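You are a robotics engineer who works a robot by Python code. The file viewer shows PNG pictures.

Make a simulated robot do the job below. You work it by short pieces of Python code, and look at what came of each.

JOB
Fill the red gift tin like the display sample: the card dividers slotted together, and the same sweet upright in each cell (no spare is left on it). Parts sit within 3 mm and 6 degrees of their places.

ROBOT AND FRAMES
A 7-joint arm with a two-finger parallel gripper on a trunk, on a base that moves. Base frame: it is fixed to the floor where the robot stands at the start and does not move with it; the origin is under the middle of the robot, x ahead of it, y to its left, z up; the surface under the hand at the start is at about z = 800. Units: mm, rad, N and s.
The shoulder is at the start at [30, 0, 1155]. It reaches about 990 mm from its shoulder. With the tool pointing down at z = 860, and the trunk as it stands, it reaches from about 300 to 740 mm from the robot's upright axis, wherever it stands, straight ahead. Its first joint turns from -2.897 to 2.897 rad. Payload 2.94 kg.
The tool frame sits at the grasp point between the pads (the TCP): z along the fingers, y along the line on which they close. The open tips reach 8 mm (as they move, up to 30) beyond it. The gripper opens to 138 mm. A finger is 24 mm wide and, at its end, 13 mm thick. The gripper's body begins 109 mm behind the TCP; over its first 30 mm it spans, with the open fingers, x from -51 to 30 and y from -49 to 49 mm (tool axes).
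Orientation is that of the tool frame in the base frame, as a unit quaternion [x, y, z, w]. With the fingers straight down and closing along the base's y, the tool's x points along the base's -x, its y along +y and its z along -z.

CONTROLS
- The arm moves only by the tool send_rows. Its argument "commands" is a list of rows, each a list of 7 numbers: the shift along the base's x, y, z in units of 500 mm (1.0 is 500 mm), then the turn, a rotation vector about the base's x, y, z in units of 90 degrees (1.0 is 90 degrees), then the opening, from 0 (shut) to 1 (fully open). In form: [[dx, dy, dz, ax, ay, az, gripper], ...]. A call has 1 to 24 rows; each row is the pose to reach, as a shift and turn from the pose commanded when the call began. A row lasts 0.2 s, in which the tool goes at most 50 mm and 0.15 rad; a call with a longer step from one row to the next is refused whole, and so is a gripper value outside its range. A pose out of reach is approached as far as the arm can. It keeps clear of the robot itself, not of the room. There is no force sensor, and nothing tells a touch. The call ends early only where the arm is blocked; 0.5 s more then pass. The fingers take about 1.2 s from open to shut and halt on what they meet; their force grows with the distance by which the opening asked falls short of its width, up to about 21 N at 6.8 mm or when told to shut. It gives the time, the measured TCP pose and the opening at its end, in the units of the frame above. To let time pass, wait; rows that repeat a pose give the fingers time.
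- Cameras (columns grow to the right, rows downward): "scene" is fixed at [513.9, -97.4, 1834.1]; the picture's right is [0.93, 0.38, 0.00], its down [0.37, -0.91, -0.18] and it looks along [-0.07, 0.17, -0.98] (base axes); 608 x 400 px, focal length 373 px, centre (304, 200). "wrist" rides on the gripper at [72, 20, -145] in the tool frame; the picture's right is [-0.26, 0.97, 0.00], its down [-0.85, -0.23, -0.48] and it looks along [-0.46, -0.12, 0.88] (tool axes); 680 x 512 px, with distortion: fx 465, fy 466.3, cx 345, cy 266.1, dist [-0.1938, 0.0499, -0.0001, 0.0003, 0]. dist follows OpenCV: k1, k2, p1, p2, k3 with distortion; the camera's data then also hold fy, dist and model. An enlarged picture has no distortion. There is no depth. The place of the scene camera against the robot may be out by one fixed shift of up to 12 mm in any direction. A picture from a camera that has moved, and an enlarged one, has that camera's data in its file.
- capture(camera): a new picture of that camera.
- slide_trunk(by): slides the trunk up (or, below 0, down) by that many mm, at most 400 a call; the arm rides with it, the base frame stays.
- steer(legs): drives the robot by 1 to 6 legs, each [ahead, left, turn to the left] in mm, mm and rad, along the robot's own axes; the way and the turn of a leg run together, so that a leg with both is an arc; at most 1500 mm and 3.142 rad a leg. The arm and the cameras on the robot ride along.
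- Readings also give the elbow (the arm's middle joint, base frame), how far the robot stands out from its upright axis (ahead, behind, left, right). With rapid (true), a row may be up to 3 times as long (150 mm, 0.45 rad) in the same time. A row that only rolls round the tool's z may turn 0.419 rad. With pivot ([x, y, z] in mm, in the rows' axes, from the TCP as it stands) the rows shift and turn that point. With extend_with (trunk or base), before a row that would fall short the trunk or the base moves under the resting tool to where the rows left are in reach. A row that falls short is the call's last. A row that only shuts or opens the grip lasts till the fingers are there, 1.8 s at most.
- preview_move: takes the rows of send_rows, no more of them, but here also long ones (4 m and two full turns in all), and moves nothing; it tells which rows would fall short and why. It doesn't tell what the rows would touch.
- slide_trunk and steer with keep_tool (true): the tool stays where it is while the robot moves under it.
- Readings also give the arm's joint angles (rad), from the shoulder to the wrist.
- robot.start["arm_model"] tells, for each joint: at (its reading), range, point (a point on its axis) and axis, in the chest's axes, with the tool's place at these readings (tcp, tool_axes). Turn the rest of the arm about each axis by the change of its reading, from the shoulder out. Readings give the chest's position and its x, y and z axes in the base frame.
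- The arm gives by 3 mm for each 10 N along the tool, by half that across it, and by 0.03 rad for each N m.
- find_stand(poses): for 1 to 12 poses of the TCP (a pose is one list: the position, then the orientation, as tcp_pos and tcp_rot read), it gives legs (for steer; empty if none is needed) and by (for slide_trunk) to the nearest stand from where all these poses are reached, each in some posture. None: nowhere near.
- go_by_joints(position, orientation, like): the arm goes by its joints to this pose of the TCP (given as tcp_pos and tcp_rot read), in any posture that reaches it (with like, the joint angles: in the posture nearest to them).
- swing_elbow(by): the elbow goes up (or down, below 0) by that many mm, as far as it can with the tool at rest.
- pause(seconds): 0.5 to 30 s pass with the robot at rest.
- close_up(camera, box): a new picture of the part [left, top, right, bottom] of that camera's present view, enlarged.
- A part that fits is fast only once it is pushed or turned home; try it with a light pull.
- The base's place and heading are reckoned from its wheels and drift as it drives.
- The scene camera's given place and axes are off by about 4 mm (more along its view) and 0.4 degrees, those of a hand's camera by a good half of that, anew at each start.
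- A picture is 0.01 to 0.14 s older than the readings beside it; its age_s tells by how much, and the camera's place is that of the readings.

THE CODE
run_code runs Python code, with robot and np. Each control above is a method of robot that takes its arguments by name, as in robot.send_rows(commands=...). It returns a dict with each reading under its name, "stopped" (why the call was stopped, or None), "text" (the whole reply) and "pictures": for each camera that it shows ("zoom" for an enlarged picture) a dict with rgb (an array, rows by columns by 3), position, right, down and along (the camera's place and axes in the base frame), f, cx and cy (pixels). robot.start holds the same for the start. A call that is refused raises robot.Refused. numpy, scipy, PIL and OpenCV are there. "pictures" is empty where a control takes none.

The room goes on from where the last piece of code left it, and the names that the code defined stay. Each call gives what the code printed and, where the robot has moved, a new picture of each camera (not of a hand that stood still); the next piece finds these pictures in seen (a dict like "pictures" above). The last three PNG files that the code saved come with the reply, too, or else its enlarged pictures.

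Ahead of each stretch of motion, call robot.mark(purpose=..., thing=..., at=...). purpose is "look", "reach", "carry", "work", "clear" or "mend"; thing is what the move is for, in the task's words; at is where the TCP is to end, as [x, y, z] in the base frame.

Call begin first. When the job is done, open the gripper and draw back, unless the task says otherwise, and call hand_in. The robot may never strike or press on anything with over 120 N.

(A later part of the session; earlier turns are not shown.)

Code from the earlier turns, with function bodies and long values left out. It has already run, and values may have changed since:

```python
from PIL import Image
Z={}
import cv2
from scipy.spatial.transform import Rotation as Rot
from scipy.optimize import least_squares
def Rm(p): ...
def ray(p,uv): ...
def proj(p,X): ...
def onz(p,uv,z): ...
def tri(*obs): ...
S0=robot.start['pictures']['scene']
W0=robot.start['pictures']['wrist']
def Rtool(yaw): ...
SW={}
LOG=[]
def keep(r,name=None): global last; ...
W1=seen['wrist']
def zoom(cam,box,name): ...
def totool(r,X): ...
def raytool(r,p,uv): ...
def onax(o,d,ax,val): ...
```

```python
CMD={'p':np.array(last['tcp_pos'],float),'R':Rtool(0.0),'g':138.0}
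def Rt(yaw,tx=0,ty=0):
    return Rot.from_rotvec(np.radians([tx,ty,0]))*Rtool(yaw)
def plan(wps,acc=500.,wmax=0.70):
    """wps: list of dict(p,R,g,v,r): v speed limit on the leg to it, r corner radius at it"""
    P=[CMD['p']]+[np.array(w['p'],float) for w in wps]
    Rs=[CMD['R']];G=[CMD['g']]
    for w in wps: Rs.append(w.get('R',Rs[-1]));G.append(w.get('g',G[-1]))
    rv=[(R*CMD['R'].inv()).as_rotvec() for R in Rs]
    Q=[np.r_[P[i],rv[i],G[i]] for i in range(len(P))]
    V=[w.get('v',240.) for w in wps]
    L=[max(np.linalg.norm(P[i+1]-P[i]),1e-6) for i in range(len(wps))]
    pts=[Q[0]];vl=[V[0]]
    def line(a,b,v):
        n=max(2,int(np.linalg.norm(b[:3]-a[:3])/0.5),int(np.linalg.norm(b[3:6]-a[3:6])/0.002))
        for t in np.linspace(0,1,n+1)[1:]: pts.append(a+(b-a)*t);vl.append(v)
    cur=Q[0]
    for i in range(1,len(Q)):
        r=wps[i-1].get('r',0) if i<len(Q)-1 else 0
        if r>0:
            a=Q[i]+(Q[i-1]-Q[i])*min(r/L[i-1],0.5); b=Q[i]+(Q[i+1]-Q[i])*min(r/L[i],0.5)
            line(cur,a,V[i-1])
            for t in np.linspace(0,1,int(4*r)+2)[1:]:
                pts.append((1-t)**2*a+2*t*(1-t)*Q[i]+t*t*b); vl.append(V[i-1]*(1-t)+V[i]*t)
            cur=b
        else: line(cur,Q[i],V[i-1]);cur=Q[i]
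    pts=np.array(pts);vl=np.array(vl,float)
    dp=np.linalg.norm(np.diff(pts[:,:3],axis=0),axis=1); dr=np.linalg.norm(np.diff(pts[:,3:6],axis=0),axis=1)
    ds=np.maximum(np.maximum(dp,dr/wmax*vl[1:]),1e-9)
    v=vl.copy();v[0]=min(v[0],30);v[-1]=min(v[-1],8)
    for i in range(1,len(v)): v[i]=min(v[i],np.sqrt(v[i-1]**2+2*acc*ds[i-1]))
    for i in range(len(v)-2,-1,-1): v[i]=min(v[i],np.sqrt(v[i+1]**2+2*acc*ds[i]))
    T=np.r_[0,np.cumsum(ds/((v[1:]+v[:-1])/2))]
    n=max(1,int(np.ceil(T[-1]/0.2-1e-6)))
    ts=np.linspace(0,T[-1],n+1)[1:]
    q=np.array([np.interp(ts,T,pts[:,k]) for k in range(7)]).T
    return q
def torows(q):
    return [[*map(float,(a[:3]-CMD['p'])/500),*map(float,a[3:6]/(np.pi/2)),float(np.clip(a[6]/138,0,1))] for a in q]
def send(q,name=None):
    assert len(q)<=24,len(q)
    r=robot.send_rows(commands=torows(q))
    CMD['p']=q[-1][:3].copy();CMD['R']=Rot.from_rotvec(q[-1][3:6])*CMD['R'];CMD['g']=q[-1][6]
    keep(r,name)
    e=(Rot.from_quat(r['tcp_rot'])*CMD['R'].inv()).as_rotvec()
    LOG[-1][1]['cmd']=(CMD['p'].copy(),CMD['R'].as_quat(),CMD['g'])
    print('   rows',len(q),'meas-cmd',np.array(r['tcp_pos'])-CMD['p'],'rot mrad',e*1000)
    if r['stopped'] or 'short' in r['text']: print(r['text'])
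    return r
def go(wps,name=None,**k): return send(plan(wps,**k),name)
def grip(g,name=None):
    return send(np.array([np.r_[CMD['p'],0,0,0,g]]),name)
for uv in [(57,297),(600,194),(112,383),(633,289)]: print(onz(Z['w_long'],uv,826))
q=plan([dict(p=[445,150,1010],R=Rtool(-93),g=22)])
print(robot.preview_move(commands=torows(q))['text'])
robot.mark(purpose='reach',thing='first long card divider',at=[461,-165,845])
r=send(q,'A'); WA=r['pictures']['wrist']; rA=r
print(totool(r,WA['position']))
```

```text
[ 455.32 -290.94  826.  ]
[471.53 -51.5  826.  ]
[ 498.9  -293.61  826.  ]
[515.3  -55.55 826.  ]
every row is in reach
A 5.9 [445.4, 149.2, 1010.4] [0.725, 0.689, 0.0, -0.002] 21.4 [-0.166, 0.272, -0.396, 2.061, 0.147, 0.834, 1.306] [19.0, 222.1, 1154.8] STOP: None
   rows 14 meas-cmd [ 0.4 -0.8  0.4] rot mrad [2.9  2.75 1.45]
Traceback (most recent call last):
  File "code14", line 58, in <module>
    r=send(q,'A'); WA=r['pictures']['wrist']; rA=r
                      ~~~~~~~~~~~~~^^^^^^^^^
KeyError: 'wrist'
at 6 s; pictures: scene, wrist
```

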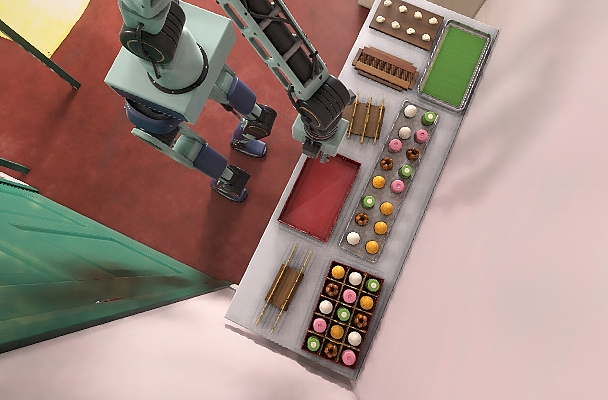

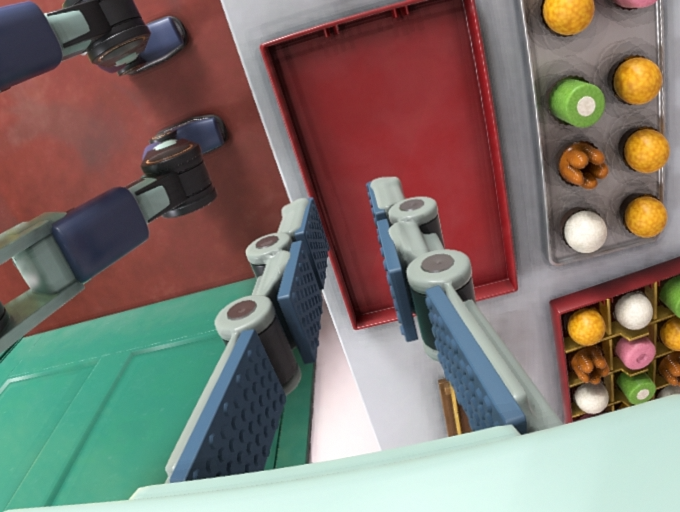

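```python
WA=seen['wrist']; rA=last; SA=seen['scene']
print(totool(rA,WA['position']), Rot.from_quat(rA['tcp_rot']).inv().apply(Rm(WA))*100)
print(Rot.from_quat(robot.start['tcp_rot']).inv().apply(Rm(W0))*100)
c=robot.capture(camera='wrist'); print(c['text'], c['pictures']['wrist']['position'], WA['position'])
zoom('wrist',[250,0,490,100],'A_top')
zoom('wrist',[270,160,430,280],'A_tips')
zoom('wrist',[490,60,680,380],'A_right')
```

```text
[  71.9    19.47 -144.26] [[-26.13  96.53  -0.15]
 [-84.96 -23.07 -47.43]
 [-45.81 -12.26  88.04]]
[[-26.04  96.55   0.09]
 [-85.05 -22.89 -47.35]
 [-45.69 -12.41  88.08]]
taken [ 468.9  219.6 1154.8] [ 468.9  219.6 1154.8]
at 6 s; pictures: A_top.png, A_tips.png, A_right.png
```

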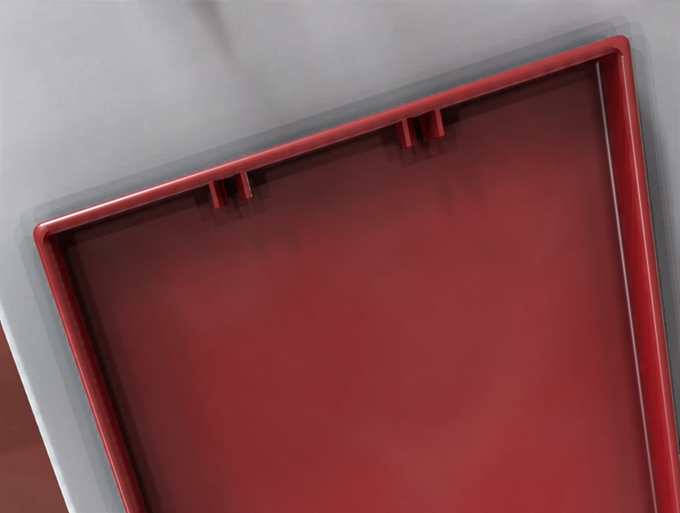

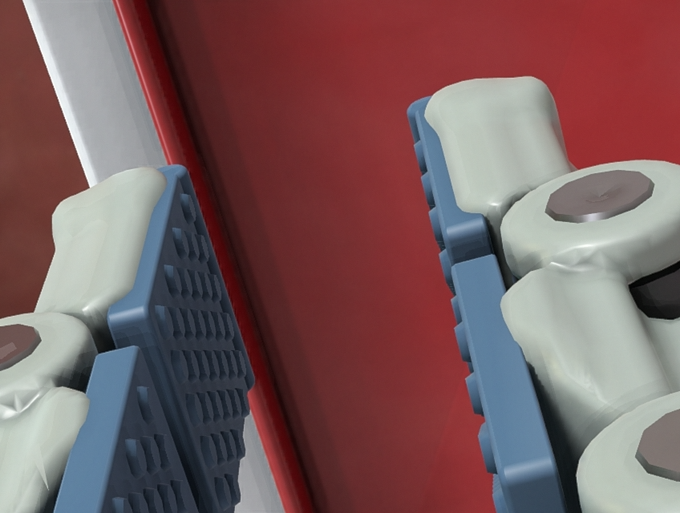

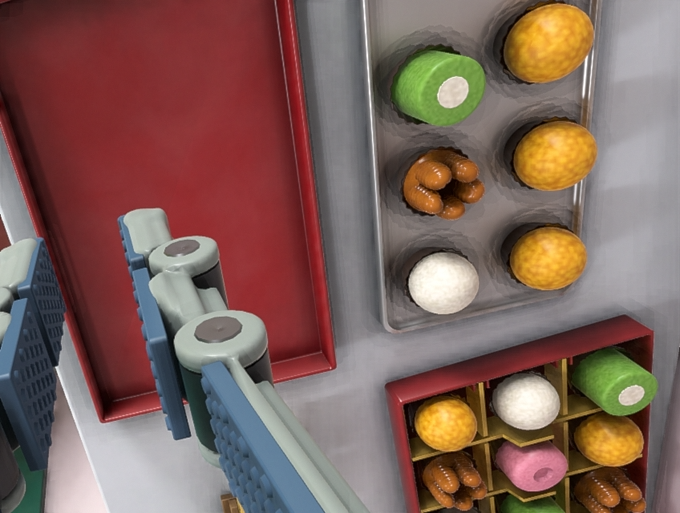

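```python
def szoom(X,name,w=102):
    uv=proj(S0,np.array(X)+[0,10,0])[0]; h=w*400/608
    l=np.clip(uv[0]-w/2,0,608-w); t=np.clip(uv[1]-h/2,0,400-h)
    return zoom('scene',[l,t,l+w,t+h],name)
for i,y in enumerate([40,150,270,385]): szoom([640+y*0.04,y,835],'s6_tray%d'%i)
szoom([645,-90,835],'s6_samp0'); szoom([645,-230,835],'s6_samp1')
szoom([472,0,820],'s6_tin0'); szoom([490,-90,820],'s6_long0'); szoom([480,-250,820],'s6_long1')
zoom('wrist',[530,0,680,135],'A_tray0'); zoom('wrist',[530,125,680,270],'A_tray1'); zoom('wrist',[545,260,680,420],'A_samp'); zoom('wrist',[340,255,530,340],'A_bot')
zoom('wrist',[305,0,420,60],'A_guides')
```

```text
at 6 s; pictures: A_samp.png, A_bot.png, A_guides.png
```

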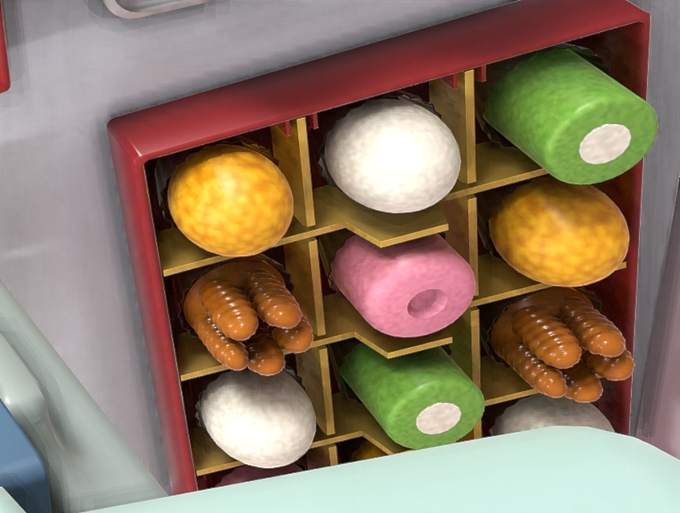

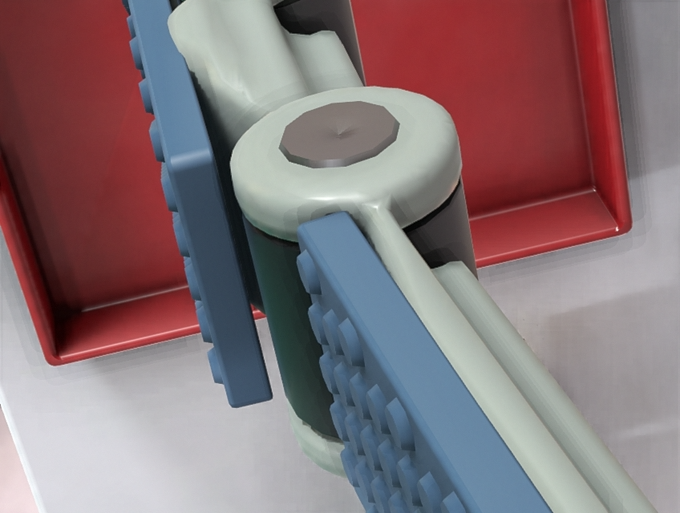

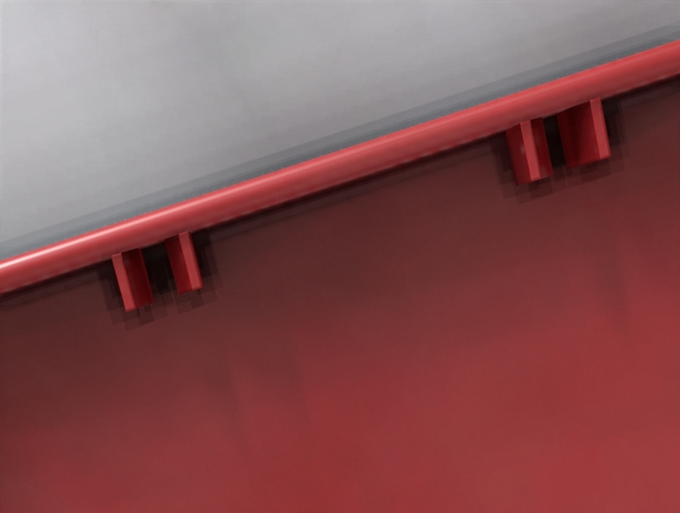

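```python
from scipy import ndimage as ndi
def rays(p,uv):
    uv=np.atleast_2d(np.array(uv,float))
    if 'dist' in p:
        K=np.array([[p['f'],0,p['cx']],[0,p['fy'],p['cy']],[0,0,1]])
        n=cv2.undistortPointsIter(uv[:,None,:].copy(),K,np.array(p['dist']),None,None,(3,50,1e-9))[:,0]
    else: n=(uv-[p['cx'],p['cy']])/p['f']
    d=np.c_[n,np.ones(len(n))]@Rm(p); return d/np.linalg.norm(d,axis=1)[:,None]
def disc(p,uv):
    im=p['rgb'].astype(float); b=im[...,2]/(im[...,1]+1)
    u,v=int(round(uv[0])),int(round(uv[1]))
    m=(b>0.75)&(im.sum(2)>330); lab,n=ndi.label(m)
    best=None
    for i in range(1,n+1):
        mm=lab==i; a=mm.sum()
        if a<30 or a>6000: continue
        c=ndi.center_of_mass(mm); d=np.hypot(c[1]-u,c[0]-v)
        if best is None or d<best[0]: best=(d,c,a)
    if best is None or best[0]>35: return None
    return (best[1][1],best[1][0])
def samp(im,uv):
    return np.stack([ndi.map_coordinates(im[...,k],[uv[...,1],uv[...,0]],order=1,mode='nearest') for k in range(im.shape[2])],-1)
def ball(p,uv,rad,dist,kind):
    im=cv2.GaussianBlur(p['rgb'].astype(np.float32),(0,0),0.8)
    f=(im[...,0]-im[...,2]) if kind in 'YB' else (im.sum(2)/3 if kind=='W' else (im[...,0]-im[...,1] if kind=='P' else im[...,1]-im[...,2]))
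    d=rays(p,uv)[0]; a=rad/dist; o=np.array(p['position'])
    for it,wd in enumerate([0.45,0.25,0.12]):
        e1=np.cross(d,[1,0,0]);e1/=np.linalg.norm(e1);e2=np.cross(d,e1)
        th=np.linspace(0,2*np.pi,120,endpoint=False); rr=a*np.linspace(1-wd,1+wd,81)
        D=d+np.tan(rr)[None,:,None]*(np.cos(th)[:,None,None]*e1+np.sin(th)[:,None,None]*e2)
        U=proj(p,o+100*D.reshape(-1,3)).reshape(120,81,2)
        pr=samp(f[...,None],U)[...,0]; g=-np.gradient(pr,axis=1); k=g.argmax(1)
        ok=(U[np.arange(120),k].min(1)>2)&(U[np.arange(120),k][:,0]<f.shape[1]-3)&(U[np.arange(120),k][:,1]<f.shape[0]-3)
        x=rr[k]*np.cos(th);y=rr[k]*np.sin(th)
        if ok.sum()<85: return None
        s=least_squares(lambda q:(np.hypot(x-q[0],y-q[1])-q[2])[ok]/a,[0,0,a],loss='cauchy',f_scale=0.015)
        d=d+s.x[0]*e1+s.x[1]*e2;d/=np.linalg.norm(d);a=s.x[2]
    return proj(p,o+100*d)[0],a,np.median(abs(s.fun))
APX={k:v.copy() for k,v in SW.items()}
for k,uv in dict(sY=(261,103),sW=(362,141),sG=(472,181),sY2=(431,285),sW2=(187,312),sG2=(295,356)).items(): APX[k]=onz(Z['s_sample1'],uv,835)+[0,-10,0]
views={'0':['w_tray1','w_tray2','w_sample'],'1':['w1_tray','w1_padL','w1_tin'],'A':['A_tray0','A_tray1','A_samp'],'S':['s6_tray0','s6_tray1','s6_tray2','s6_tray3','s6_samp0','s6_samp1']}
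OBS=[]
for vw,ns in views.items():
  for n in ns:
    p=Z[n]; H,Wd=p['rgb'].shape[:2]
    for k,X in APX.items():
        kind=k.lstrip('s')[0]
        if kind not in 'GYW': continue
        X=X.copy(); X[2]=841 if kind=='G' else 824
        if vw=='S': X=X+[0,10,0]
        uv=proj(p,X)[0]
        if not(10<uv[0]<Wd-10 and 10<uv[1]<H-10): continue
        dist=np.linalg.norm(X-p['position'])
        if kind=='G':
            c=disc(p,uv)
            if c is not None: OBS.append((vw,n,k,np.array(c))); print(vw,n,k,np.array(c),uv)
        else:
            b=ball(p,uv,16.5,dist,kind)
            if b is not None:
                print(vw,n,k,b[0],uv,'r %.2f res %.3f'%(b[1]*dist,b[2]))
                if b[2]<0.016 and 15<b[1]*dist<18: OBS.append((vw,n,k,b[0]))
```

```text
0 w_tray1 G3 [470.81 208.41] [471.07 201.57]
0 w_tray1 Y2 [507.25 304.22] [502.45 298.11] r 17.04 res 0.008
0 w_tray1 Y3 [342.96 349.6 ] [339.36 342.24] r 17.09 res 0.009
0 w_tray1 W3 [131.74 245.23] [130.93 236.89] r 17.14 res 0.006
0 w_tray1 Y4 [174.04 379.63] [171.56 371.84] r 17.06 res 0.009
0 w_tray2 W2 [565.42 132.32] [555.5 134.3] r 18.00 res 0.020
0 w_tray2 G2 [264.92 332.01] [266.52 325.9 ]
0 w_tray2 Y1 [ 67.02 198.72] [ 62.71 194.39] r 17.02 res 0.007
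0 w_sample sY [416.05 137.93] [418.01 127.92] r 16.65 res 0.009
0 w_sample sW [470.7 237.4] [470.4  227.36] r 17.18 res 0.010
0 w_sample sG [512.63 366.14] [516.41 358.3 ]
0 w_sample sY2 [405.42 359.26] [406.22 348.72] r 16.99 res 0.012
0 w_sample sW2 [180.53 195.42] [177.36 189.41] r 17.22 res 0.064
0 w_sample sG2 [219.44 331.93] [223.21 322.15]
1 w1_tray W1 [565.68 179.58] [556.99 180.55] r 17.12 res 0.005
1 w1_tray G1 [591.32 326.32] [596.74 322.44]
1 w1_tray W2 [393.6  236.41] [384.37 236.02] r 17.16 res 0.006
1 w1_tray G2 [153.47 404.27] [153.94 398.3 ]
1 w1_padL G3 [582.64 349.04] [584.59 341.85]
1 w1_padL W3 [281.65 363.72] [278.98 372.6 ] r 16.11 res 0.045
A A_tray0 Y1 [207.28  84.16] [189.71 109.29] r 16.90 res 0.003
A A_tray0 G3 [239.59 410.19] [222.31 423.6 ]
A A_tray0 Y2 [433.32 311.06] [413.86 335.09] r 16.93 res 0.009
A A_tray1 Y3 [488.51 102.84] [467.62 125.15] r 17.01 res 0.006
A A_tray1 W3 [240.14 386.7 ] [221.92 402.28] r 17.02 res 0.007
A A_tray1 Y4 [474.22 332.3 ] [454.55 350.47] r 16.88 res 0.006
A A_samp sY [229.73 202.12] [213.96 211.33] r 16.59 res 0.014
A A_samp sW [391.21 156.08] [372.57 168.81] r 16.97 res 0.009
A A_samp sG [604.39 143.3 ] [591.98 151.61]
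A A_samp sY2 [558.67 232.33] [539.39 243.31] r 16.57 res 0.011
A A_samp sW2 [258.09 415.54] [240.77 423.38] r 16.82 res 0.009
A A_samp sG2 [437.97 417.78] [424.76 426.21]
S s6_tray0 Y2 [408.41  38.98] [402.95  42.74] r 16.94 res 0.004
S s6_tray0 Y3 [373.43 154.54] [368.41 156.88] r 16.91 res 0.004
S s6_tray0 W3 [210.68 216.87] [207.85 217.93] r 16.99 res 0.005
S s6_tray0 Y4 [323.08 269.38] [319.27 271.  ] r 16.92 res 0.004
S s6_tray1 G2 [436.92  30.48] [433.14  32.29]
S s6_tray1 Y1 [268.45  99.72] [263.67 104.89] r 16.98 res 0.005
S s6_tray1 G3 [214.29 214.  ] [212.91 216.5 ]
S s6_tray1 Y2 [315.4  257.77] [310.05 261.54] r 16.95 res 0.005
S s6_tray1 Y3 [280.49 373.28] [275.51 375.68] r 16.90 res 0.003
S s6_tray2 W2 [326.89  38.18] [320.34  47.78] r 17.11 res 0.006
S s6_tray2 G2 [339.17 260.77] [335.29 262.53]
S s6_tray2 Y1 [170.88 329.97] [166.06 335.04] r 16.97 res 0.005
S s6_tray3 W1 [269.99 120.67] [263.62 131.17] r 17.15 res 0.006
S s6_tray3 G1 [389.93 151.81] [386.85 152.85]
S s6_tray3 W2 [236.98 250.42] [230.37 260.04] r 17.13 res 0.006
S s6_samp0 sY [216.09 141.1 ] [214.75 141.41] r 16.92 res 0.003
S s6_samp0 sW [318.   179.48] [314.48 178.94] r 16.99 res 0.004
S s6_samp0 sG [427.84 220.17] [430.17 220.09]
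S s6_samp0 sY2 [385.61 322.83] [382.57 321.11] r 16.89 res 0.004
S s6_samp0 sW2 [143.28 349.72] [141.65 347.77] r 16.97 res 0.003
S s6_samp1 sW2 [260.1   40.41] [258.45  38.47] r 16.97 res 0.003
S s6_samp1 sG2 [367.49  85.41] [369.2  86.6]
at 6 s; pictures: none, as the robot has not moved
```

```python
OBS=[o for o in OBS if o[2] not in('sY',) or o[0]=='S']
MAN=[('0','w_tin','t00',(39.5,189.5)),('0','w_tin','t11',(640,375.5)),('0','w_tin','t10',(146.5,477)),
('1','w1_tin','t00',(37,204)),('1','w1_tin','t11',(656,374)),('1','w1_tin','t10',(198,469)),
('A','A_top','t01',(34,230)),('A','A_top','t11',(628,37)),('A','A_bot','t00',(52,364)),('A','A_bot','t10',(631,230)),
('S','s_tin','t00',(156.5,296)),('S','s_tin','t01',(283,28.5)),('S','s_tin','t11',(447.5,99)),('S','s_tin','t10',(326,373.5))]
def corr(p,vw,C):
    """corrected copy of a picture's camera"""
    q=dict(p);R=Rm(p);o=np.array(p['position'],float)
    if vw=='S':
        c=C['S']; o=o+c[:3]; R=R@Rot.from_rotvec(c[3:]/1000).as_matrix().T
    else:
        c=C['M']; o=o+R.T@c[:3]; R=Rot.from_rotvec(c[3:]/1000).as_matrix().T@R
        if vw in C:
            c=C[vw]; o=o+c[:3]; R=R@Rot.from_rotvec(c[3:]/1000).as_matrix().T
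    q['position']=o;q['right'],q['down'],q['along']=R; return q
def BA(obs,verbose=True,pv=(0.35,1.0)):
    vws=sorted({o[0] for o in obs}-{'S'}); keys=['M','S']+vws
    cnt={}
    for o in obs: cnt.setdefault(o[2],set()).add(o[0])
    pts=[k for k in cnt if len(cnt[k])>1]; obs=[o for o in obs if o[2] in pts]
    X0=np.array([tri(*[(Z[o[1]],o[3]) for o in obs if o[2]==k])[0] for k in pts])
    D=[Rm(Z[o[1]])@ray(Z[o[1]],o[3])[1] for o in obs]
    sig={'M':np.array([2,2,2,4,4,4.]),'S':np.array([8,8,8,7,7,7.])}
    for v in vws: sig[v]=np.array([pv[0]]*3+[pv[1]]*3)
    if '0' in sig: sig['0']=np.array([3,3,.5,1,1,4.])
    def un(x): return {k:x[6*i:6*i+6] for i,k in enumerate(keys)},x[6*len(keys):].reshape(-1,3)
    def f(x):
        C,X=un(x);res=[];cc={}
        for o,d in zip(obs,D):
            if o[0] not in cc:
                q=corr(Z[o[1]],o[0],C);cc[o[0]]=(q['position'],np.array([q['right'],q['down'],q['along']]))
            po,R=cc[o[0]]; c=R@(X[pts.index(o[2])]-po)
            e=c-d*(c@d); res+=list(e/(o[4] if len(o)>4 else 0.15))
        for k in keys: res+=list(C[k]/sig[k])
        return np.array(res)
    s=least_squares(f,np.r_[np.zeros(6*len(keys)),X0.ravel()],loss='soft_l1',f_scale=2)
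    C,X=un(s.x); cov=np.linalg.inv(s.jac.T@s.jac); sd=np.sqrt(np.diag(cov))
    if verbose:
        for i,k in enumerate(keys): print(k,C[k],'+-',sd[6*i:6*i+6])
        for i,k in enumerate(pts): print(k,X[i],'+-',sd[6*len(keys)+3*i:][:3],[ (o[0],round(float(np.linalg.norm(s.fun[3*j:3*j+3])*(o[4] if len(o)>4 else .15)),2)) for j,o in enumerate(obs) if o[2]==k])
    return C,dict(zip(pts,X))
MAN=[m+(0.5,) for m in MAN]
C,PT=BA(OBS+MAN)
```

```text
M [-1.37  1.55  1.23  0.65  4.84  2.61] +- [1.06 1.33 1.89 1.66 2.08 3.2 ]
S [ 5.39 -4.8   5.93 -9.46  0.4   3.68] +- [4.15 2.81 4.18 2.79 3.87 3.69]
0 [-0.99 -1.38  0.08  0.18 -0.21  0.91] +- [1.1  1.36 0.41 0.94 0.91 1.25]
1 [ 0.06  0.02 -0.14  0.16  0.16  0.94] +- [0.35 0.35 0.33 0.92 0.94 1.  ]
A [-0.06  0.01  0.09  0.    0.04 -1.03] +- [0.35 0.35 0.34 0.98 0.98 1.01]
G3 [614.5  124.45 838.56] +- [1.7  1.31 3.13] [('0', 0.05), ('1', 0.02), ('A', 0.05), ('S', 0.01)]
Y2 [666.93 127.3  819.78] +- [1.97 1.46 3.23] [('0', 0.02), ('A', 0.01), ('S', 0.02), ('S', 0.03)]
Y3 [670.71  70.75 819.71] +- [2.03 1.63 3.2 ] [('0', 0.04), ('A', 0.02), ('S', 0.02), ('S', 0.02)]
W3 [611.95  15.55 819.76] +- [1.79 1.68 3.15] [('0', 0.08), ('A', 0.06), ('S', 0.03)]
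Y4 [667.79  12.79 819.93] +- [2.07 1.82 3.17] [('0', 0.09), ('A', 0.08), ('S', 0.03)]
G2 [679.3  244.52 838.62] +- [2.02 1.34 3.21] [('0', 0.05), ('1', 0.04), ('S', 0.03), ('S', 0.03)]
Y1 [620.51 189.31 819.93] +- [1.72 1.19 3.28] [('0', 0.03), ('A', 0.05), ('S', 0.02), ('S', 0.03)]
sW [655.35 -82.76 820.05] +- [2.15 2.19 3.15] [('0', 0.04), ('A', 0.04), ('S', 0.01)]
sG [703.82 -80.98 838.54] +- [2.37 2.28 3.09] [('0', 0.12), ('A', 0.09), ('S', 0.06)]
sY2 [ 705.4  -129.44  820.54] +- [2.47 2.51 3.18] [('0', 0.25), ('A', 0.19), ('S', 0.03)]
sG2 [ 658.86 -179.61  838.5 ] +- [2.36 2.65 3.08] [('0', 0.18), ('A', 0.14), ('S', 0.04)]
W1 [631.98 420.96 820.28] +- [1.98 1.54 3.51] [('1', 0.01), ('S', 0.01)]
G1 [687.86 418.23 838.96] +- [2.25 1.68 3.41] [('1', 0.02), ('S', 0.02)]
W2 [639.58 352.71 820.08] +- [1.91 1.35 3.41] [('1', 0.05), ('S', 0.03), ('S', 0.01)]
sW2 [ 610.37 -181.29  820.48] +- [2.17 2.6  3.14] [('A', 0.01), ('S', 0.01), ('S', 0.0)]
t00 [400.85 -16.87 817.93] +- [1.14 1.55 3.15] [('0', 0.3), ('1', 0.15), ('A', 0.3), ('S', 0.22)]
t11 [556.73 221.04 817.9 ] +- [1.45 1.01 3.4 ] [('0', 0.44), ('1', 0.29), ('A', 0.9), ('S', 0.62)]
t10 [547.14 -22.68 817.9 ] +- [1.61 1.76 3.21] [('0', 0.83), ('1', 0.89), ('A', 0.55), ('S', 0.81)]
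t01 [409.84 226.37 817.11] +- [0.89 0.85 4.12] [('A', 0.16), ('S', 0.16)]
at 6 s; pictures: none, as the robot has not moved
```

```python
def cz(n,vw): return corr(Z[n],vw,C)
for uv in [(411,50),(513,246),(264,240),(388,454)]: print(onax(*raytool(LOG[0][1],cz('w1_padL','1'),uv),1,-69))
for uv in [(165,93),(180,319),(341,207),(343,461)]: print(onax(*raytool(LOG[0][1],cz('w1_padR','1'),uv),1,69))
for uv,x in [((186,168),12),((254,385),-12),((143,315),12),((407,107),12),((447,228),12)]: print(onax(*raytool(rA,cz('A_tips','A'),uv),0,x))
for w,s in [((57,297),(187,331)),((600,194),(327,48)),((112,383),(238,358)),((633,289),(377,72))]:
    print(tri((cz('w_long','0'),w),(cz('s_long','S'),s)))
Image.fromarray(np.vstack([Z['s6_long0']['rgb'],Z['s6_long1']['rgb']])).save('a.png')
```

```text
[ 11.55 -69.     9.84]
[-12.09 -69.     9.97]
[ 11.79 -69.   -24.1 ]
[-10.66 -69.   -24.46]
[12.24 69.    8.6 ]
[-11.39  69.     9.19]
[ 13.47  69.   -26.65]
[ -8.85  69.   -25.82]
[ 12.   -10.02  31.13]
[-12.   -10.26  31.68]
[ 12.   -11.8   -1.67]
[12.   11.6  31.96]
[12.   13.34  0.3 ]
(array([ 458.13, -293.63,  820.73]), array([0.71, 0.71]))
(array([475.03, -56.39, 815.83]), array([0.88, 0.88]))
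(array([ 501.71, -296.65,  820.56]), array([0.34, 0.34]))
(array([518.29, -58.89, 819.33]), array([0.73, 0.73]))
at 6 s; pictures: a.png
```

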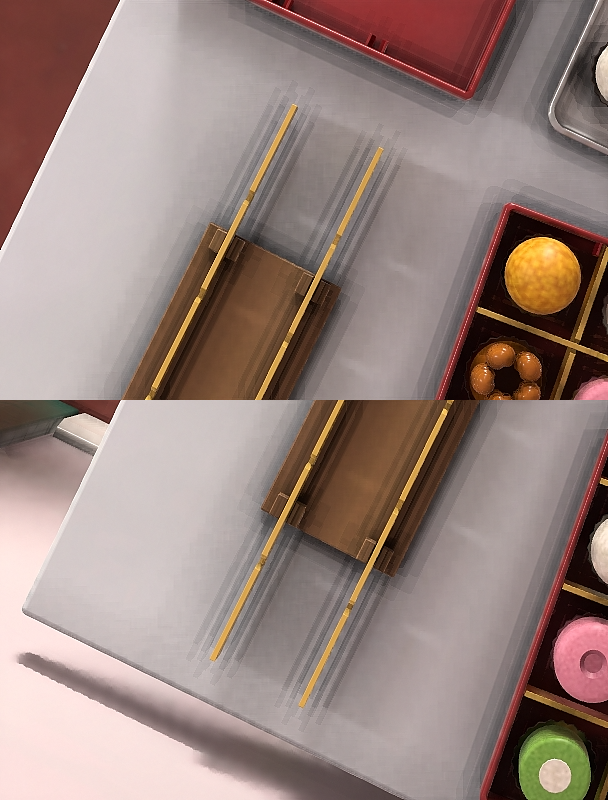

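```python
L1=[onz(cz('s6_long0','S'),(294,104.5),820),onz(cz('s6_long1','S'),(212,259.5),820)]
L2=[onz(cz('s6_long0','S'),(380.5,148.5),820),onz(cz('s6_long1','S'),(302,307),820)]
def cy(L):
    d=L[0]-L[1]; return (L[0]+L[1])/2, np.degrees(np.arctan2(d[1],d[0]))-90, np.linalg.norm(d)
print(cy(L1),cy(L2))
c,a,_=cy(L1)
r=go([dict(p=[c[0],c[1]+25,895],R=Rtool(-90+a),r=30),dict(p=[c[0],c[1],872],v=150)],'B'); rB=r
```

```text
(array([ 466.  , -175.43,  820.  ]), np.float64(-3.8669682305144164), np.float64(238.23335938306133)) (array([ 510.29, -178.7 ,  820.  ]), np.float64(-3.756987804099225), np.float64(238.02533715111716))
B 8.4 [465.5, -176.3, 872.3] [0.73, 0.684, 0.0, -0.002] 21.4 [0.541, 0.908, -0.344, 1.447, 0.361, 0.853, 0.634] [18.9, 222.0, 1154.8] STOP: None
   rows 10 meas-cmd [-0.5  -0.87  0.3 ] rot mrad [2.92 2.73 2.45]
at 8 s; pictures: scene, wrist
```

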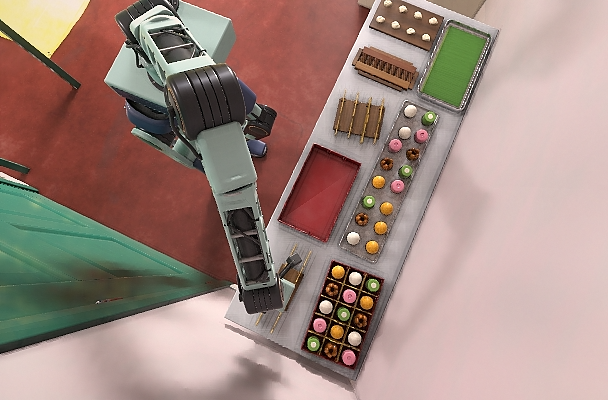

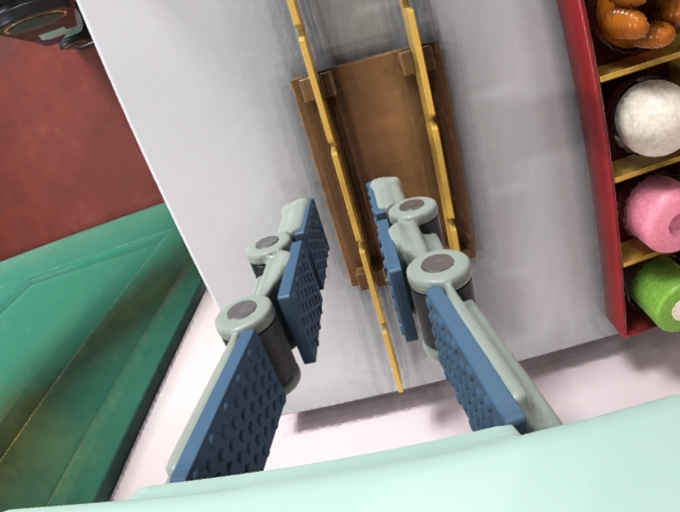

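```python
WB=seen['wrist']; print(totool(rB,WB['position']), CMD['R'].inv().apply(WB['position']-CMD['p']))
print(Rot.from_quat(rB['tcp_rot']).inv().apply(Rm(WB))*100)
zoom('wrist',[590,70,680,170],'B_w')
zoom('wrist',[270,0,470,170],'B_top')
zoom('wrist',[330,225,450,400],'B_bot')
zoom('scene',[265,135,375,250],'s_tin2')
szoom([478,200,820],'s6_tin1'); szoom([474,100,820],'s6_tin2')
szoom([510,300,820],'s6_short0'); szoom([500,390,820],'s6_short1');szoom([505,345,820],'s6_short2')
for n in ['B_top','B_bot','s6_tin1']: Image.fromarray(Z[n]['rgb']).save('v_'+n+'.png')
```

```text
[  71.35   18.11 -142.96] [  70.1    17.91 -143.4 ]
[[-26.23  96.5    0.02]
 [-84.8  -23.05 -47.72]
 [-46.05 -12.53  87.88]]
at 8 s; pictures: v_B_top.png, v_B_bot.png, v_s6_tin1.png
```

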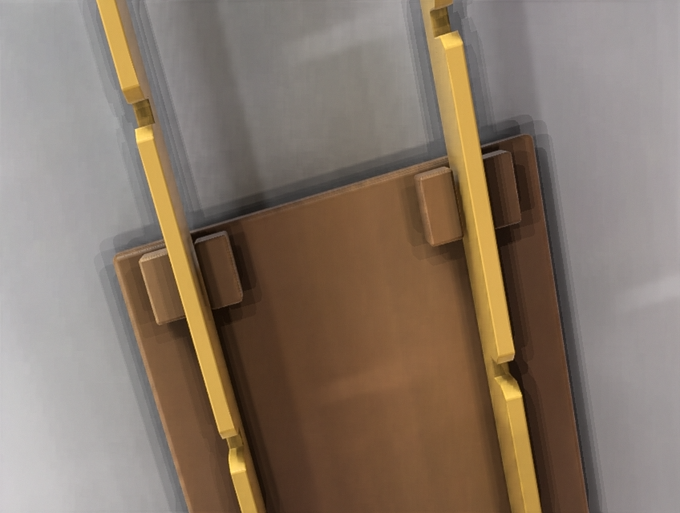

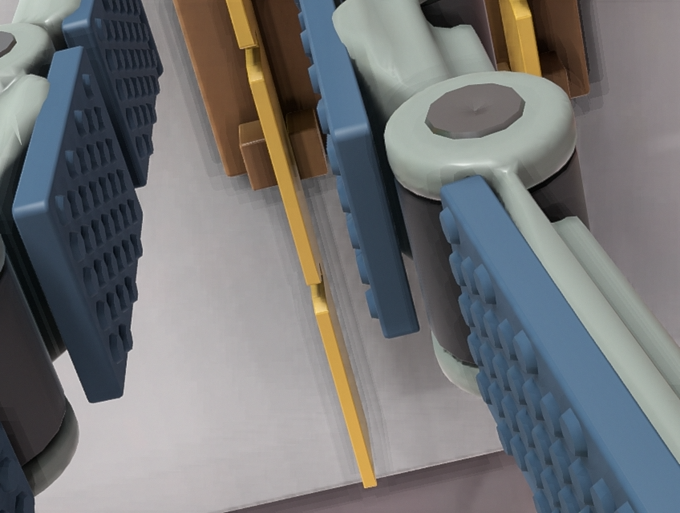

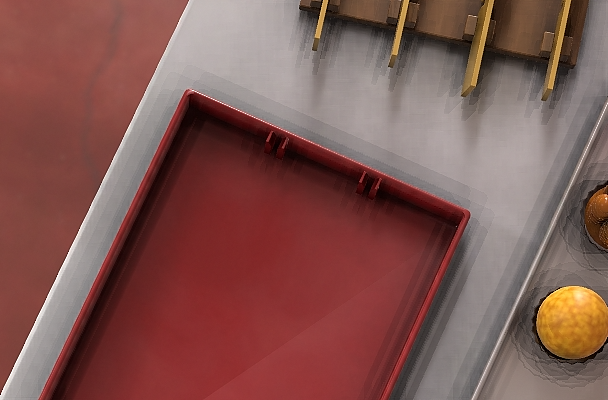

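```python
zoom('wrist',[210,190,335,335],'B_fl')
zoom('wrist',[360,170,480,290],'B_fr')
Image.fromarray(Z['B_w']['rgb']).save('a.png')
```

```text
at 8 s; pictures: B_fl.png, B_fr.png, a.png
```

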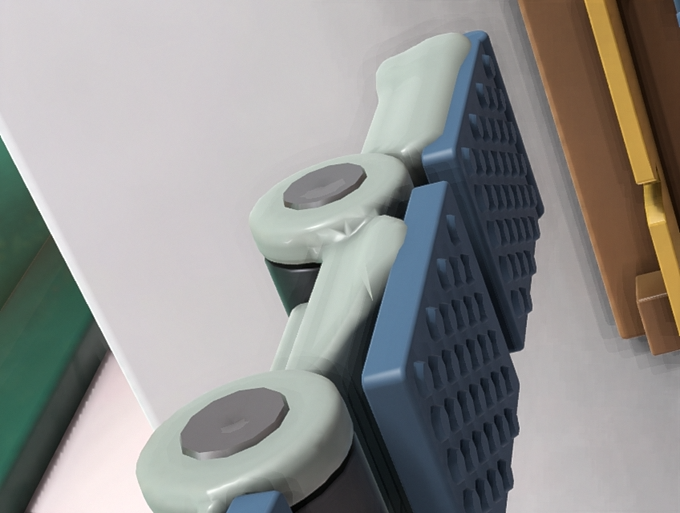

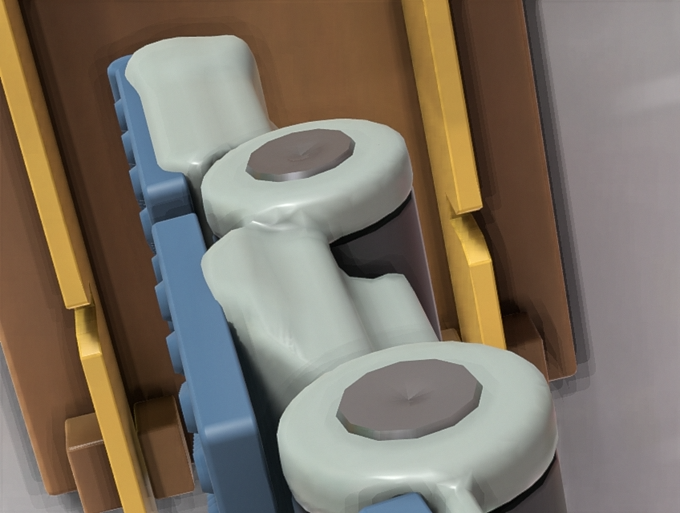

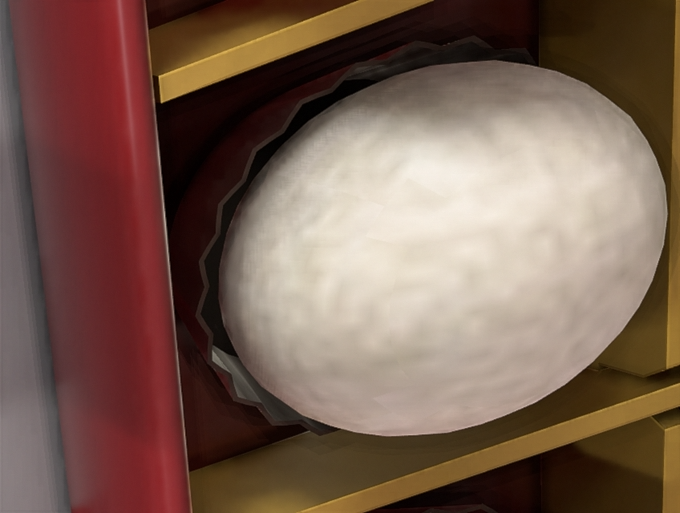

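```python
VIEW={}
def addview(name,r,W,cmd=None):
    VIEW[name]=dict(tp=np.array(r['tcp_pos'],float),tR=Rot.from_quat(r['tcp_rot']),cp=np.array(W['position'],float),cR=Rot.from_matrix(Rm(W).T),cmd=cmd)
addview('0',robot.start,W0);addview('1',LOG[0][1],W1);addview('A',rA,WA,LOG[1][1]['cmd']);addview('B',rB,WB,LOG[2][1]['cmd'])
def givenmount():
    t=np.mean([v['tR'].inv().apply(v['cp']-v['tp']) for v in VIEW.values()],0)
    R=Rot.concatenate([v['tR'].inv()*v['cR'] for v in VIEW.values()]).mean(); return t,R
def viewprior(v,gm):
    R2=v['cR']*gm[1].inv(); R=Rot.concatenate([v['tR'],R2]).mean(); p2=v['cp']-R2.apply(gm[0])
    return (v['tp']+p2)/2,R
def dcam(n,uv):
    p=Z[n] if isinstance(n,str) else n
    return Rm(p)@ray(p,uv)[1]
FO=[('w1_padL',(94,279),'c1',-1),('w1_padR',(534,156),'c1',1),('B_fl',(324,184),'c2',-1),('B_fr',(300,153),'c2',1),('B_fl',(235,421),'c3',-1),('B_fr',(409,396),'c3',1)]
FP=[('w1_padL',(411,50),(12,-69,8)),('w1_padL',(513,246),(-12,-69,8)),('w1_padR',(165,93),(12,69,8)),('w1_padR',(180,319),(-12,69,8)),('A_tips',(186,168),(12,-10.7,30)),('A_tips',(254,385),(-12,-10.7,30)),('A_tips',(407,107),(12,10.7,30))]
def BA2(obs,verbose=True):
    gm=givenmount()
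    vws=sorted({o[0] for o in obs}-{'S'}); keys=['M','S']+vws
    pri={v:viewprior(VIEW[v],gm) for v in vws}
    cnt={}
    for o in obs: cnt.setdefault(o[2],set()).add(o[0])
    pts=[k for k in cnt if len(cnt[k])>1]; obs=[o for o in obs if o[2] in pts]
    X0=np.array([tri(*[(Z[o[1]],o[3]) for o in obs if o[2]==k])[0] for k in pts])
    D=np.array([dcam(o[1],o[3]) for o in obs]); sg=np.array([o[4] if len(o)>4 else 0.12 for o in obs])
    vi=np.array([keys.index(o[0]) for o in obs]); pi=np.array([pts.index(o[2]) for o in obs])
    DF=[dcam(o[0],o[1]) for o in FO]; DP=[dcam(o[0],o[1]) for o in FP]
    sig={'M':np.array([2,2,2,4,4,4.]),'S':np.array([8,8,8,7,7,7.])}
    for v in vws: sig[v]=np.array([.5]*3+[1.2]*3)
    sig['0']=np.array([3,3,.6,1.2,1.2,4.])
    nk=6*len(keys)
    def cams(x):
        Mt=gm[0]+x[:3];MR=Rot.from_rotvec(x[3:6]/1000)*gm[1]
        T={};cs=[(Mt,MR.as_matrix()),(S0['position']+x[6:9],Rot.from_rotvec(x[9:12]/1000).as_matrix()@Rm(S0).T)]
        for i,v in enumerate(vws):
            c=x[12+6*i:18+6*i];p=pri[v][0]+c[:3];R=Rot.from_rotvec(c[3:]/1000)*pri[v][1];T[v]=(p,R)
            cs.append((p+R.apply(Mt),(R*MR).as_matrix()))
        return (Mt,MR),T,cs
    def f(x):
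        M,T,cs=cams(x); X=x[nk+7:].reshape(-1,3); fx,a,z1,z2,y3,z3,dg=x[nk:nk+7]
        O=np.array([c[0] for c in cs])[vi];RR=np.array([c[1] for c in cs])[vi]
        c=np.einsum('nji,nj->ni',RR,X[pi]-O); e=(c-D*(c*D).sum(1)[:,None])/sg[:,None]
        res=[e.ravel()]
        for o,d in zip(FO,DF):
            P={'c1':(fx,o[3]*(69+a),z1),'c2':(fx,o[3]*(10.7+dg+a),z2),'c3':(fx,o[3]*y3,z3)}[o[2]]
            c=cs[0][1].T@(np.array(P)-M[0]);res.append((c-d*(c@d))/0.2)
        for o,d in zip(FP,DP):
            c=cs[0][1].T@(np.array(o[2])-M[0]);res.append((c-d*(c@d))/0.6)
        res.append([dg/0.3])
        for i,k in enumerate(keys): res.append(x[6*i:6*i+6]/sig[k])
        return np.concatenate(res)
    s=least_squares(f,np.r_[np.zeros(nk),14,13,-30,-10,22,-50,0,X0.ravel()],loss='soft_l1',f_scale=2)
    x=s.x;M,T,cs=cams(x);X=x[nk+7:].reshape(-1,3);sd=np.sqrt(np.diag(np.linalg.inv(s.jac.T@s.jac)))
    if verbose:
        print('mount',M[0],'finger',x[nk:nk+7],'fres',s.fun[3*len(obs):][:18]*.2,s.fun[3*len(obs)+18:][:21]*.6)
        for i,k in enumerate(keys): print(k,x[6*i:6*i+6],'+-',sd[6*i:6*i+6])
        for v in vws:
            if VIEW[v]['cmd'] is not None:
                print(v,'true-cmd',T[v][0]-VIEW[v]['cmd'][0],(T[v][1]*Rot.from_quat(VIEW[v]['cmd'][1]).inv()).as_rotvec()*1000)
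        if verbose>1:
          for i,k in enumerate(pts): print(k,X[i],'+-',sd[nk+7+3*i:][:3],[(o[0],round(float(np.linalg.norm(s.fun[3*j:3*j+3])*sg[j]),2)) for j,o in enumerate(obs) if o[2]==k])
    global MOUNT,TOOL,CAM,PT,GM
    MOUNT=M;TOOL=T;CAM={k:c for k,c in zip(keys,cs)};PT=dict(zip(pts,X));GM=gm
def cz(n,vw):
    q=dict(Z[n] if isinstance(n,str) else n);q['position']=CAM[vw][0];q['right'],q['down'],q['along']=CAM[vw][1].T;return q
b=ball(Z['B_w'],(440,250),17,np.linalg.norm(PT['sW2']-WB['position']),'W');print(b)
MAN+=[('B','B_w','sW2',b[0],0.15),('B','B_bot','L1e',(371,487),0.2),('S','s6_long1','L1e',(212,259.5),0.3),
('B','B_top','L1s1',(139,114.5),0.3),('S','s6_long0','L1s1',(251,196),0.4),
('B','B_top','r00',(116,257),0.4),('S','s6_long0','r00',(211,224),0.5),('B','B_top','r01',(531,135),0.4),('S','s6_long0','r01',(340,288),0.5)]
BA2(OBS+MAN,2)
```

```text
(array([429.92, 253.78]), np.float64(0.07129211394364335), np.float64(0.00798891932395216))
mount [  70.19   17.18 -145.87] finger [ 13.23  13.97 -26.95  -6.12  25.55 -46.29  -0.05] fres [-0.01 -0.02 -0.   -0.01  0.05  0.01  0.02  0.02  0.    0.02 -0.03 -0.01 -0.06 -0.02 -0.01 -0.04  0.02  0.01] [-0.04  0.12 -0.01  0.16  0.52  0.01 -0.03 -0.01  0.01  0.23  0.44 -0.06  0.1  -0.45 -0.06  0.34 -0.35 -0.   -0.16 -0.14 -0.02]
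M [-1.42 -1.57 -1.42 -5.53 -0.88  2.58] +- [0.41 0.23 0.64 1.03 1.26 1.28]
S [ 5.6  -5.13  8.08 -9.58  1.53  1.73] +- [3.58 2.29 1.64 2.24 3.51 1.37]
0 [-1.82 -1.69  0.18  0.1  -0.32  2.1 ] +- [0.64 0.59 0.43 1.04 1.08 1.08]
1 [ 0.03  0.03 -0.15  0.07  0.24  1.06] +- [0.45 0.45 0.43 1.02 1.1  1.03]
A [-0.02 -0.1  -0.01  0.09 -0.   -0.41] +- [0.4  0.39 0.38 1.12 1.09 0.91]
B [ 0.01  0.13  0.   -0.01 -0.04 -0.88] +- [0.44 0.47 0.45 1.2  1.18 1.22]
A true-cmd [ 0.88 -0.77  0.27] [3.   1.94 1.25]
B true-cmd [-0.92 -1.02 -0.34] [1.6  3.22 1.22]
G3 [614.09 123.92 840.05] +- [0.54 0.52 1.04] [('0', 0.03), ('1', 0.01), ('A', 0.03), ('S', 0.01)]
Y2 [666.51 126.66 821.31] +- [0.61 0.56 1.08] [('0', 0.03), ('A', 0.02), ('S', 0.02), ('S', 0.03)]
Y3 [670.18  70.08 821.22] +- [0.6  0.58 1.06] [('0', 0.04), ('A', 0.03), ('S', 0.01), ('S', 0.02)]
W3 [611.29  14.98 821.24] +- [0.53 0.57 1.04] [('0', 0.06), ('A', 0.04), ('S', 0.03)]
Y4 [667.15  12.11 821.42] +- [0.6  0.61 1.06] [('0', 0.09), ('A', 0.07), ('S', 0.02)]
G2 [679.12 243.9  840.16] +- [0.68 0.57 1.1 ] [('0', 0.03), ('1', 0.03), ('S', 0.03), ('S', 0.03)]
Y1 [620.19 188.79 821.47] +- [0.59 0.52 1.12] [('0', 0.02), ('A', 0.02), ('S', 0.02), ('S', 0.03)]
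sW [654.51 -83.47 821.52] +- [0.6  0.67 1.07] [('0', 0.04), ('A', 0.04), ('S', 0.0)]
sG [703.03 -81.79 840.  ] +- [0.66 0.7  1.06] [('0', 0.13), ('A', 0.1), ('S', 0.05)]
sY2 [ 704.5  -130.27  822.  ] +- [0.7  0.76 1.11] [('0', 0.23), ('A', 0.17), ('S', 0.03)]
sG2 [ 657.85 -180.38  839.94] +- [0.66 0.78 1.09] [('0', 0.15), ('A', 0.12), ('S', 0.03)]
W1 [632.1  420.46 821.89] +- [0.81 0.67 1.35] [('1', 0.01), ('S', 0.01)]
G1 [688.01 417.62 840.52] +- [0.87 0.69 1.3 ] [('1', 0.03), ('S', 0.03)]
W2 [639.57 352.19 821.67] +- [0.74 0.59 1.23] [('1', 0.04), ('S', 0.03), ('S', 0.01)]
sW2 [ 609.32 -181.96  821.98] +- [0.6  0.76 1.1 ] [('A', 0.02), ('S', 0.01), ('S', 0.01), ('B', 0.04)]
t00 [400.04 -16.98 819.42] +- [0.47 0.65 1.25] [('0', 0.36), ('1', 0.26), ('A', 0.39), ('S', 0.23)]
t11 [556.46 220.67 819.43] +- [0.67 0.56 1.45] [('0', 0.47), ('1', 0.28), ('A', 0.93), ('S', 0.64)]
t10 [546.39 -23.13 819.35] +- [0.59 0.69 1.27] [('0', 0.87), ('1', 0.83), ('A', 0.61), ('S', 0.79)]
t01 [409.5  226.34 818.67] +- [0.67 0.7  2.71] [('A', 0.13), ('S', 0.13)]
L1e [ 456.79 -294.61  822.31] +- [0.59 1.   1.24] [('B', 0.06), ('S', 0.13)]
L1s1 [ 470.37 -103.15  818.31] +- [ 1.3   0.69 15.89] [('B', 0.41), ('S', 0.78)]
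r00 [ 457.64 -121.02  800.7 ] +- [1.03 0.75 8.34] [('B', 0.2), ('S', 0.32)]
r01 [ 523.97 -125.22  806.84] +- [0.7  0.74 4.2 ] [('B', 0.08), ('S', 0.12)]
at 8 s; pictures: none, as the robot has not moved
```

```python
zt=822.3
L1=[onz(cz('s6_long0','S'),(294,104.5),zt),onz(cz('s6_long1','S'),(212,259.5),zt)]
L2=[onz(cz('s6_long0','S'),(380.5,148.5),zt),onz(cz('s6_long1','S'),(302,307),zt)]
print(cy(L1),cy(L2))
def intool(vw,X): return TOOL[vw][1].inv().apply(np.array(X)-TOOL[vw][0])
print('centre in tool',intool('B',cy(L1)[0]),intool('B',L1))
for n,uvs in [('B_top',[(97,0),(114,0),(121,89),(138,85),(136,143),(154,139),(221,431),(236,428),(230,461),(244,458)]),('B_bot',[(365,488),(376,486),(306,283),(318,281),(315,314),(327,312),(239,48),(255,46)])]:
    for uv in uvs: print(n,uv,intool('B',onz(cz(n,'B'),uv,zt)))
# guides
for n,vw,uvs in [('A_guides','A',[(124,311),(135,308),(190,291),(201,289),(530,181),(541,178),(598,159),(609,156)]),('s6_tin1','S',[(266,142),(278,149),(359,184),(372,191)])]:
    for uv in uvs: print(n,uv,onz(cz(n,vw),uv,816))
def show(items,name,scale=1):
    ims=[]
    for p,segs in items:
        im=cv2.resize(p['rgb'],None,fx=scale,fy=scale,interpolation=cv2.INTER_CUBIC) if scale!=1 else p['rgb'].copy()
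        im=np.ascontiguousarray(im)
        for s in segs:
            s=np.atleast_2d(s); uv=(proj(p,s)+0.5)*scale-0.5
            if len(s)==1: cv2.drawMarker(im,tuple(np.round(uv[0]).astype(int)),(0,255,255),cv2.MARKER_CROSS,9,1)
            else: cv2.polylines(im,[np.round(uv*16).astype(np.int32)],False,(0,255,255),1,cv2.LINE_AA,4)
        ims.append(im)
    w=max(i.shape[1] for i in ims); ims=[np.pad(i,((0,0),(0,w-i.shape[1]),(0,0))) for i in ims]
    Image.fromarray(np.vstack(ims)).save(name+'.png')
def crop(n,box,s,name):
    im=(Z[n] if isinstance(n,str) else n)['rgb'][box[1]:box[3],box[0]:box[2]]
    Image.fromarray(cv2.resize(im,None,fx=s,fy=s,interpolation=cv2.INTER_CUBIC)).save(name+'.png')
crop('w1_tin',(80,260,200,410),5,'a');crop('s6_tin0',(180,150,420,330),3,'b');crop('s6_tin1',(240,110,400,220),5,'c')
```

```text
(array([ 464.92, -175.78,  822.3 ]), np.float64(-3.9793023349503045), np.float64(238.21852036534113)) (array([ 509.21, -179.12,  822.3 ]), np.float64(-3.868839351178053), np.float64(237.99895353986187))
centre in tool [ 0.6  -0.04 49.36] [[ 119.71    0.34   49.53]
 [-118.51   -0.42   49.2 ]]
B_top (97, 0) [87.34 -0.43 49.49]
B_top (114, 0) [86.74  1.75 49.48]
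B_top (121, 89) [76.6  -0.65 49.47]
B_top (138, 85) [76.44  1.75 49.46]
B_top (136, 143) [69.75 -0.73 49.46]
B_top (154, 139) [69.56  1.85 49.45]
B_top (221, 431) [28.3  -0.46 49.4 ]
B_top (236, 428) [28.13  1.91 49.4 ]
B_top (230, 461) [23.46 -0.41 49.4 ]
B_top (244, 458) [23.33  1.84 49.39]
B_bot (365, 488) [-118.46   -1.41   49.2 ]
B_bot (376, 486) [-118.52    0.77   49.2 ]
B_bot (306, 283) [-68.08  -1.31  49.27]
B_bot (318, 281) [-68.23   0.84  49.27]
B_bot (315, 314) [-75.13  -1.31  49.26]
B_bot (327, 312) [-75.27   0.87  49.26]
B_bot (239, 48) [-20.32  -1.12  49.34]
B_bot (255, 46) [-20.66   1.46  49.33]
A_guides (124, 311) [453.53 216.72 816.  ]
A_guides (135, 308) [454.87 216.61 816.  ]
A_guides (190, 291) [461.6  216.26 816.  ]
A_guides (201, 289) [462.9  216.06 816.  ]
A_guides (530, 181) [502.57 214.63 816.  ]
A_guides (541, 178) [503.86 214.52 816.  ]
A_guides (598, 159) [510.6  214.31 816.  ]
A_guides (609, 156) [511.88 214.2  816.  ]
s6_tin1 (266, 142) [453.79 217.54 816.  ]
s6_tin1 (278, 149) [460.4  216.48 816.  ]
s6_tin1 (359, 184) [502.64 214.99 816.  ]
s6_tin1 (372, 191) [509.64 214.12 816.  ]
at 8 s; pictures: a.png, b.png, c.png
```

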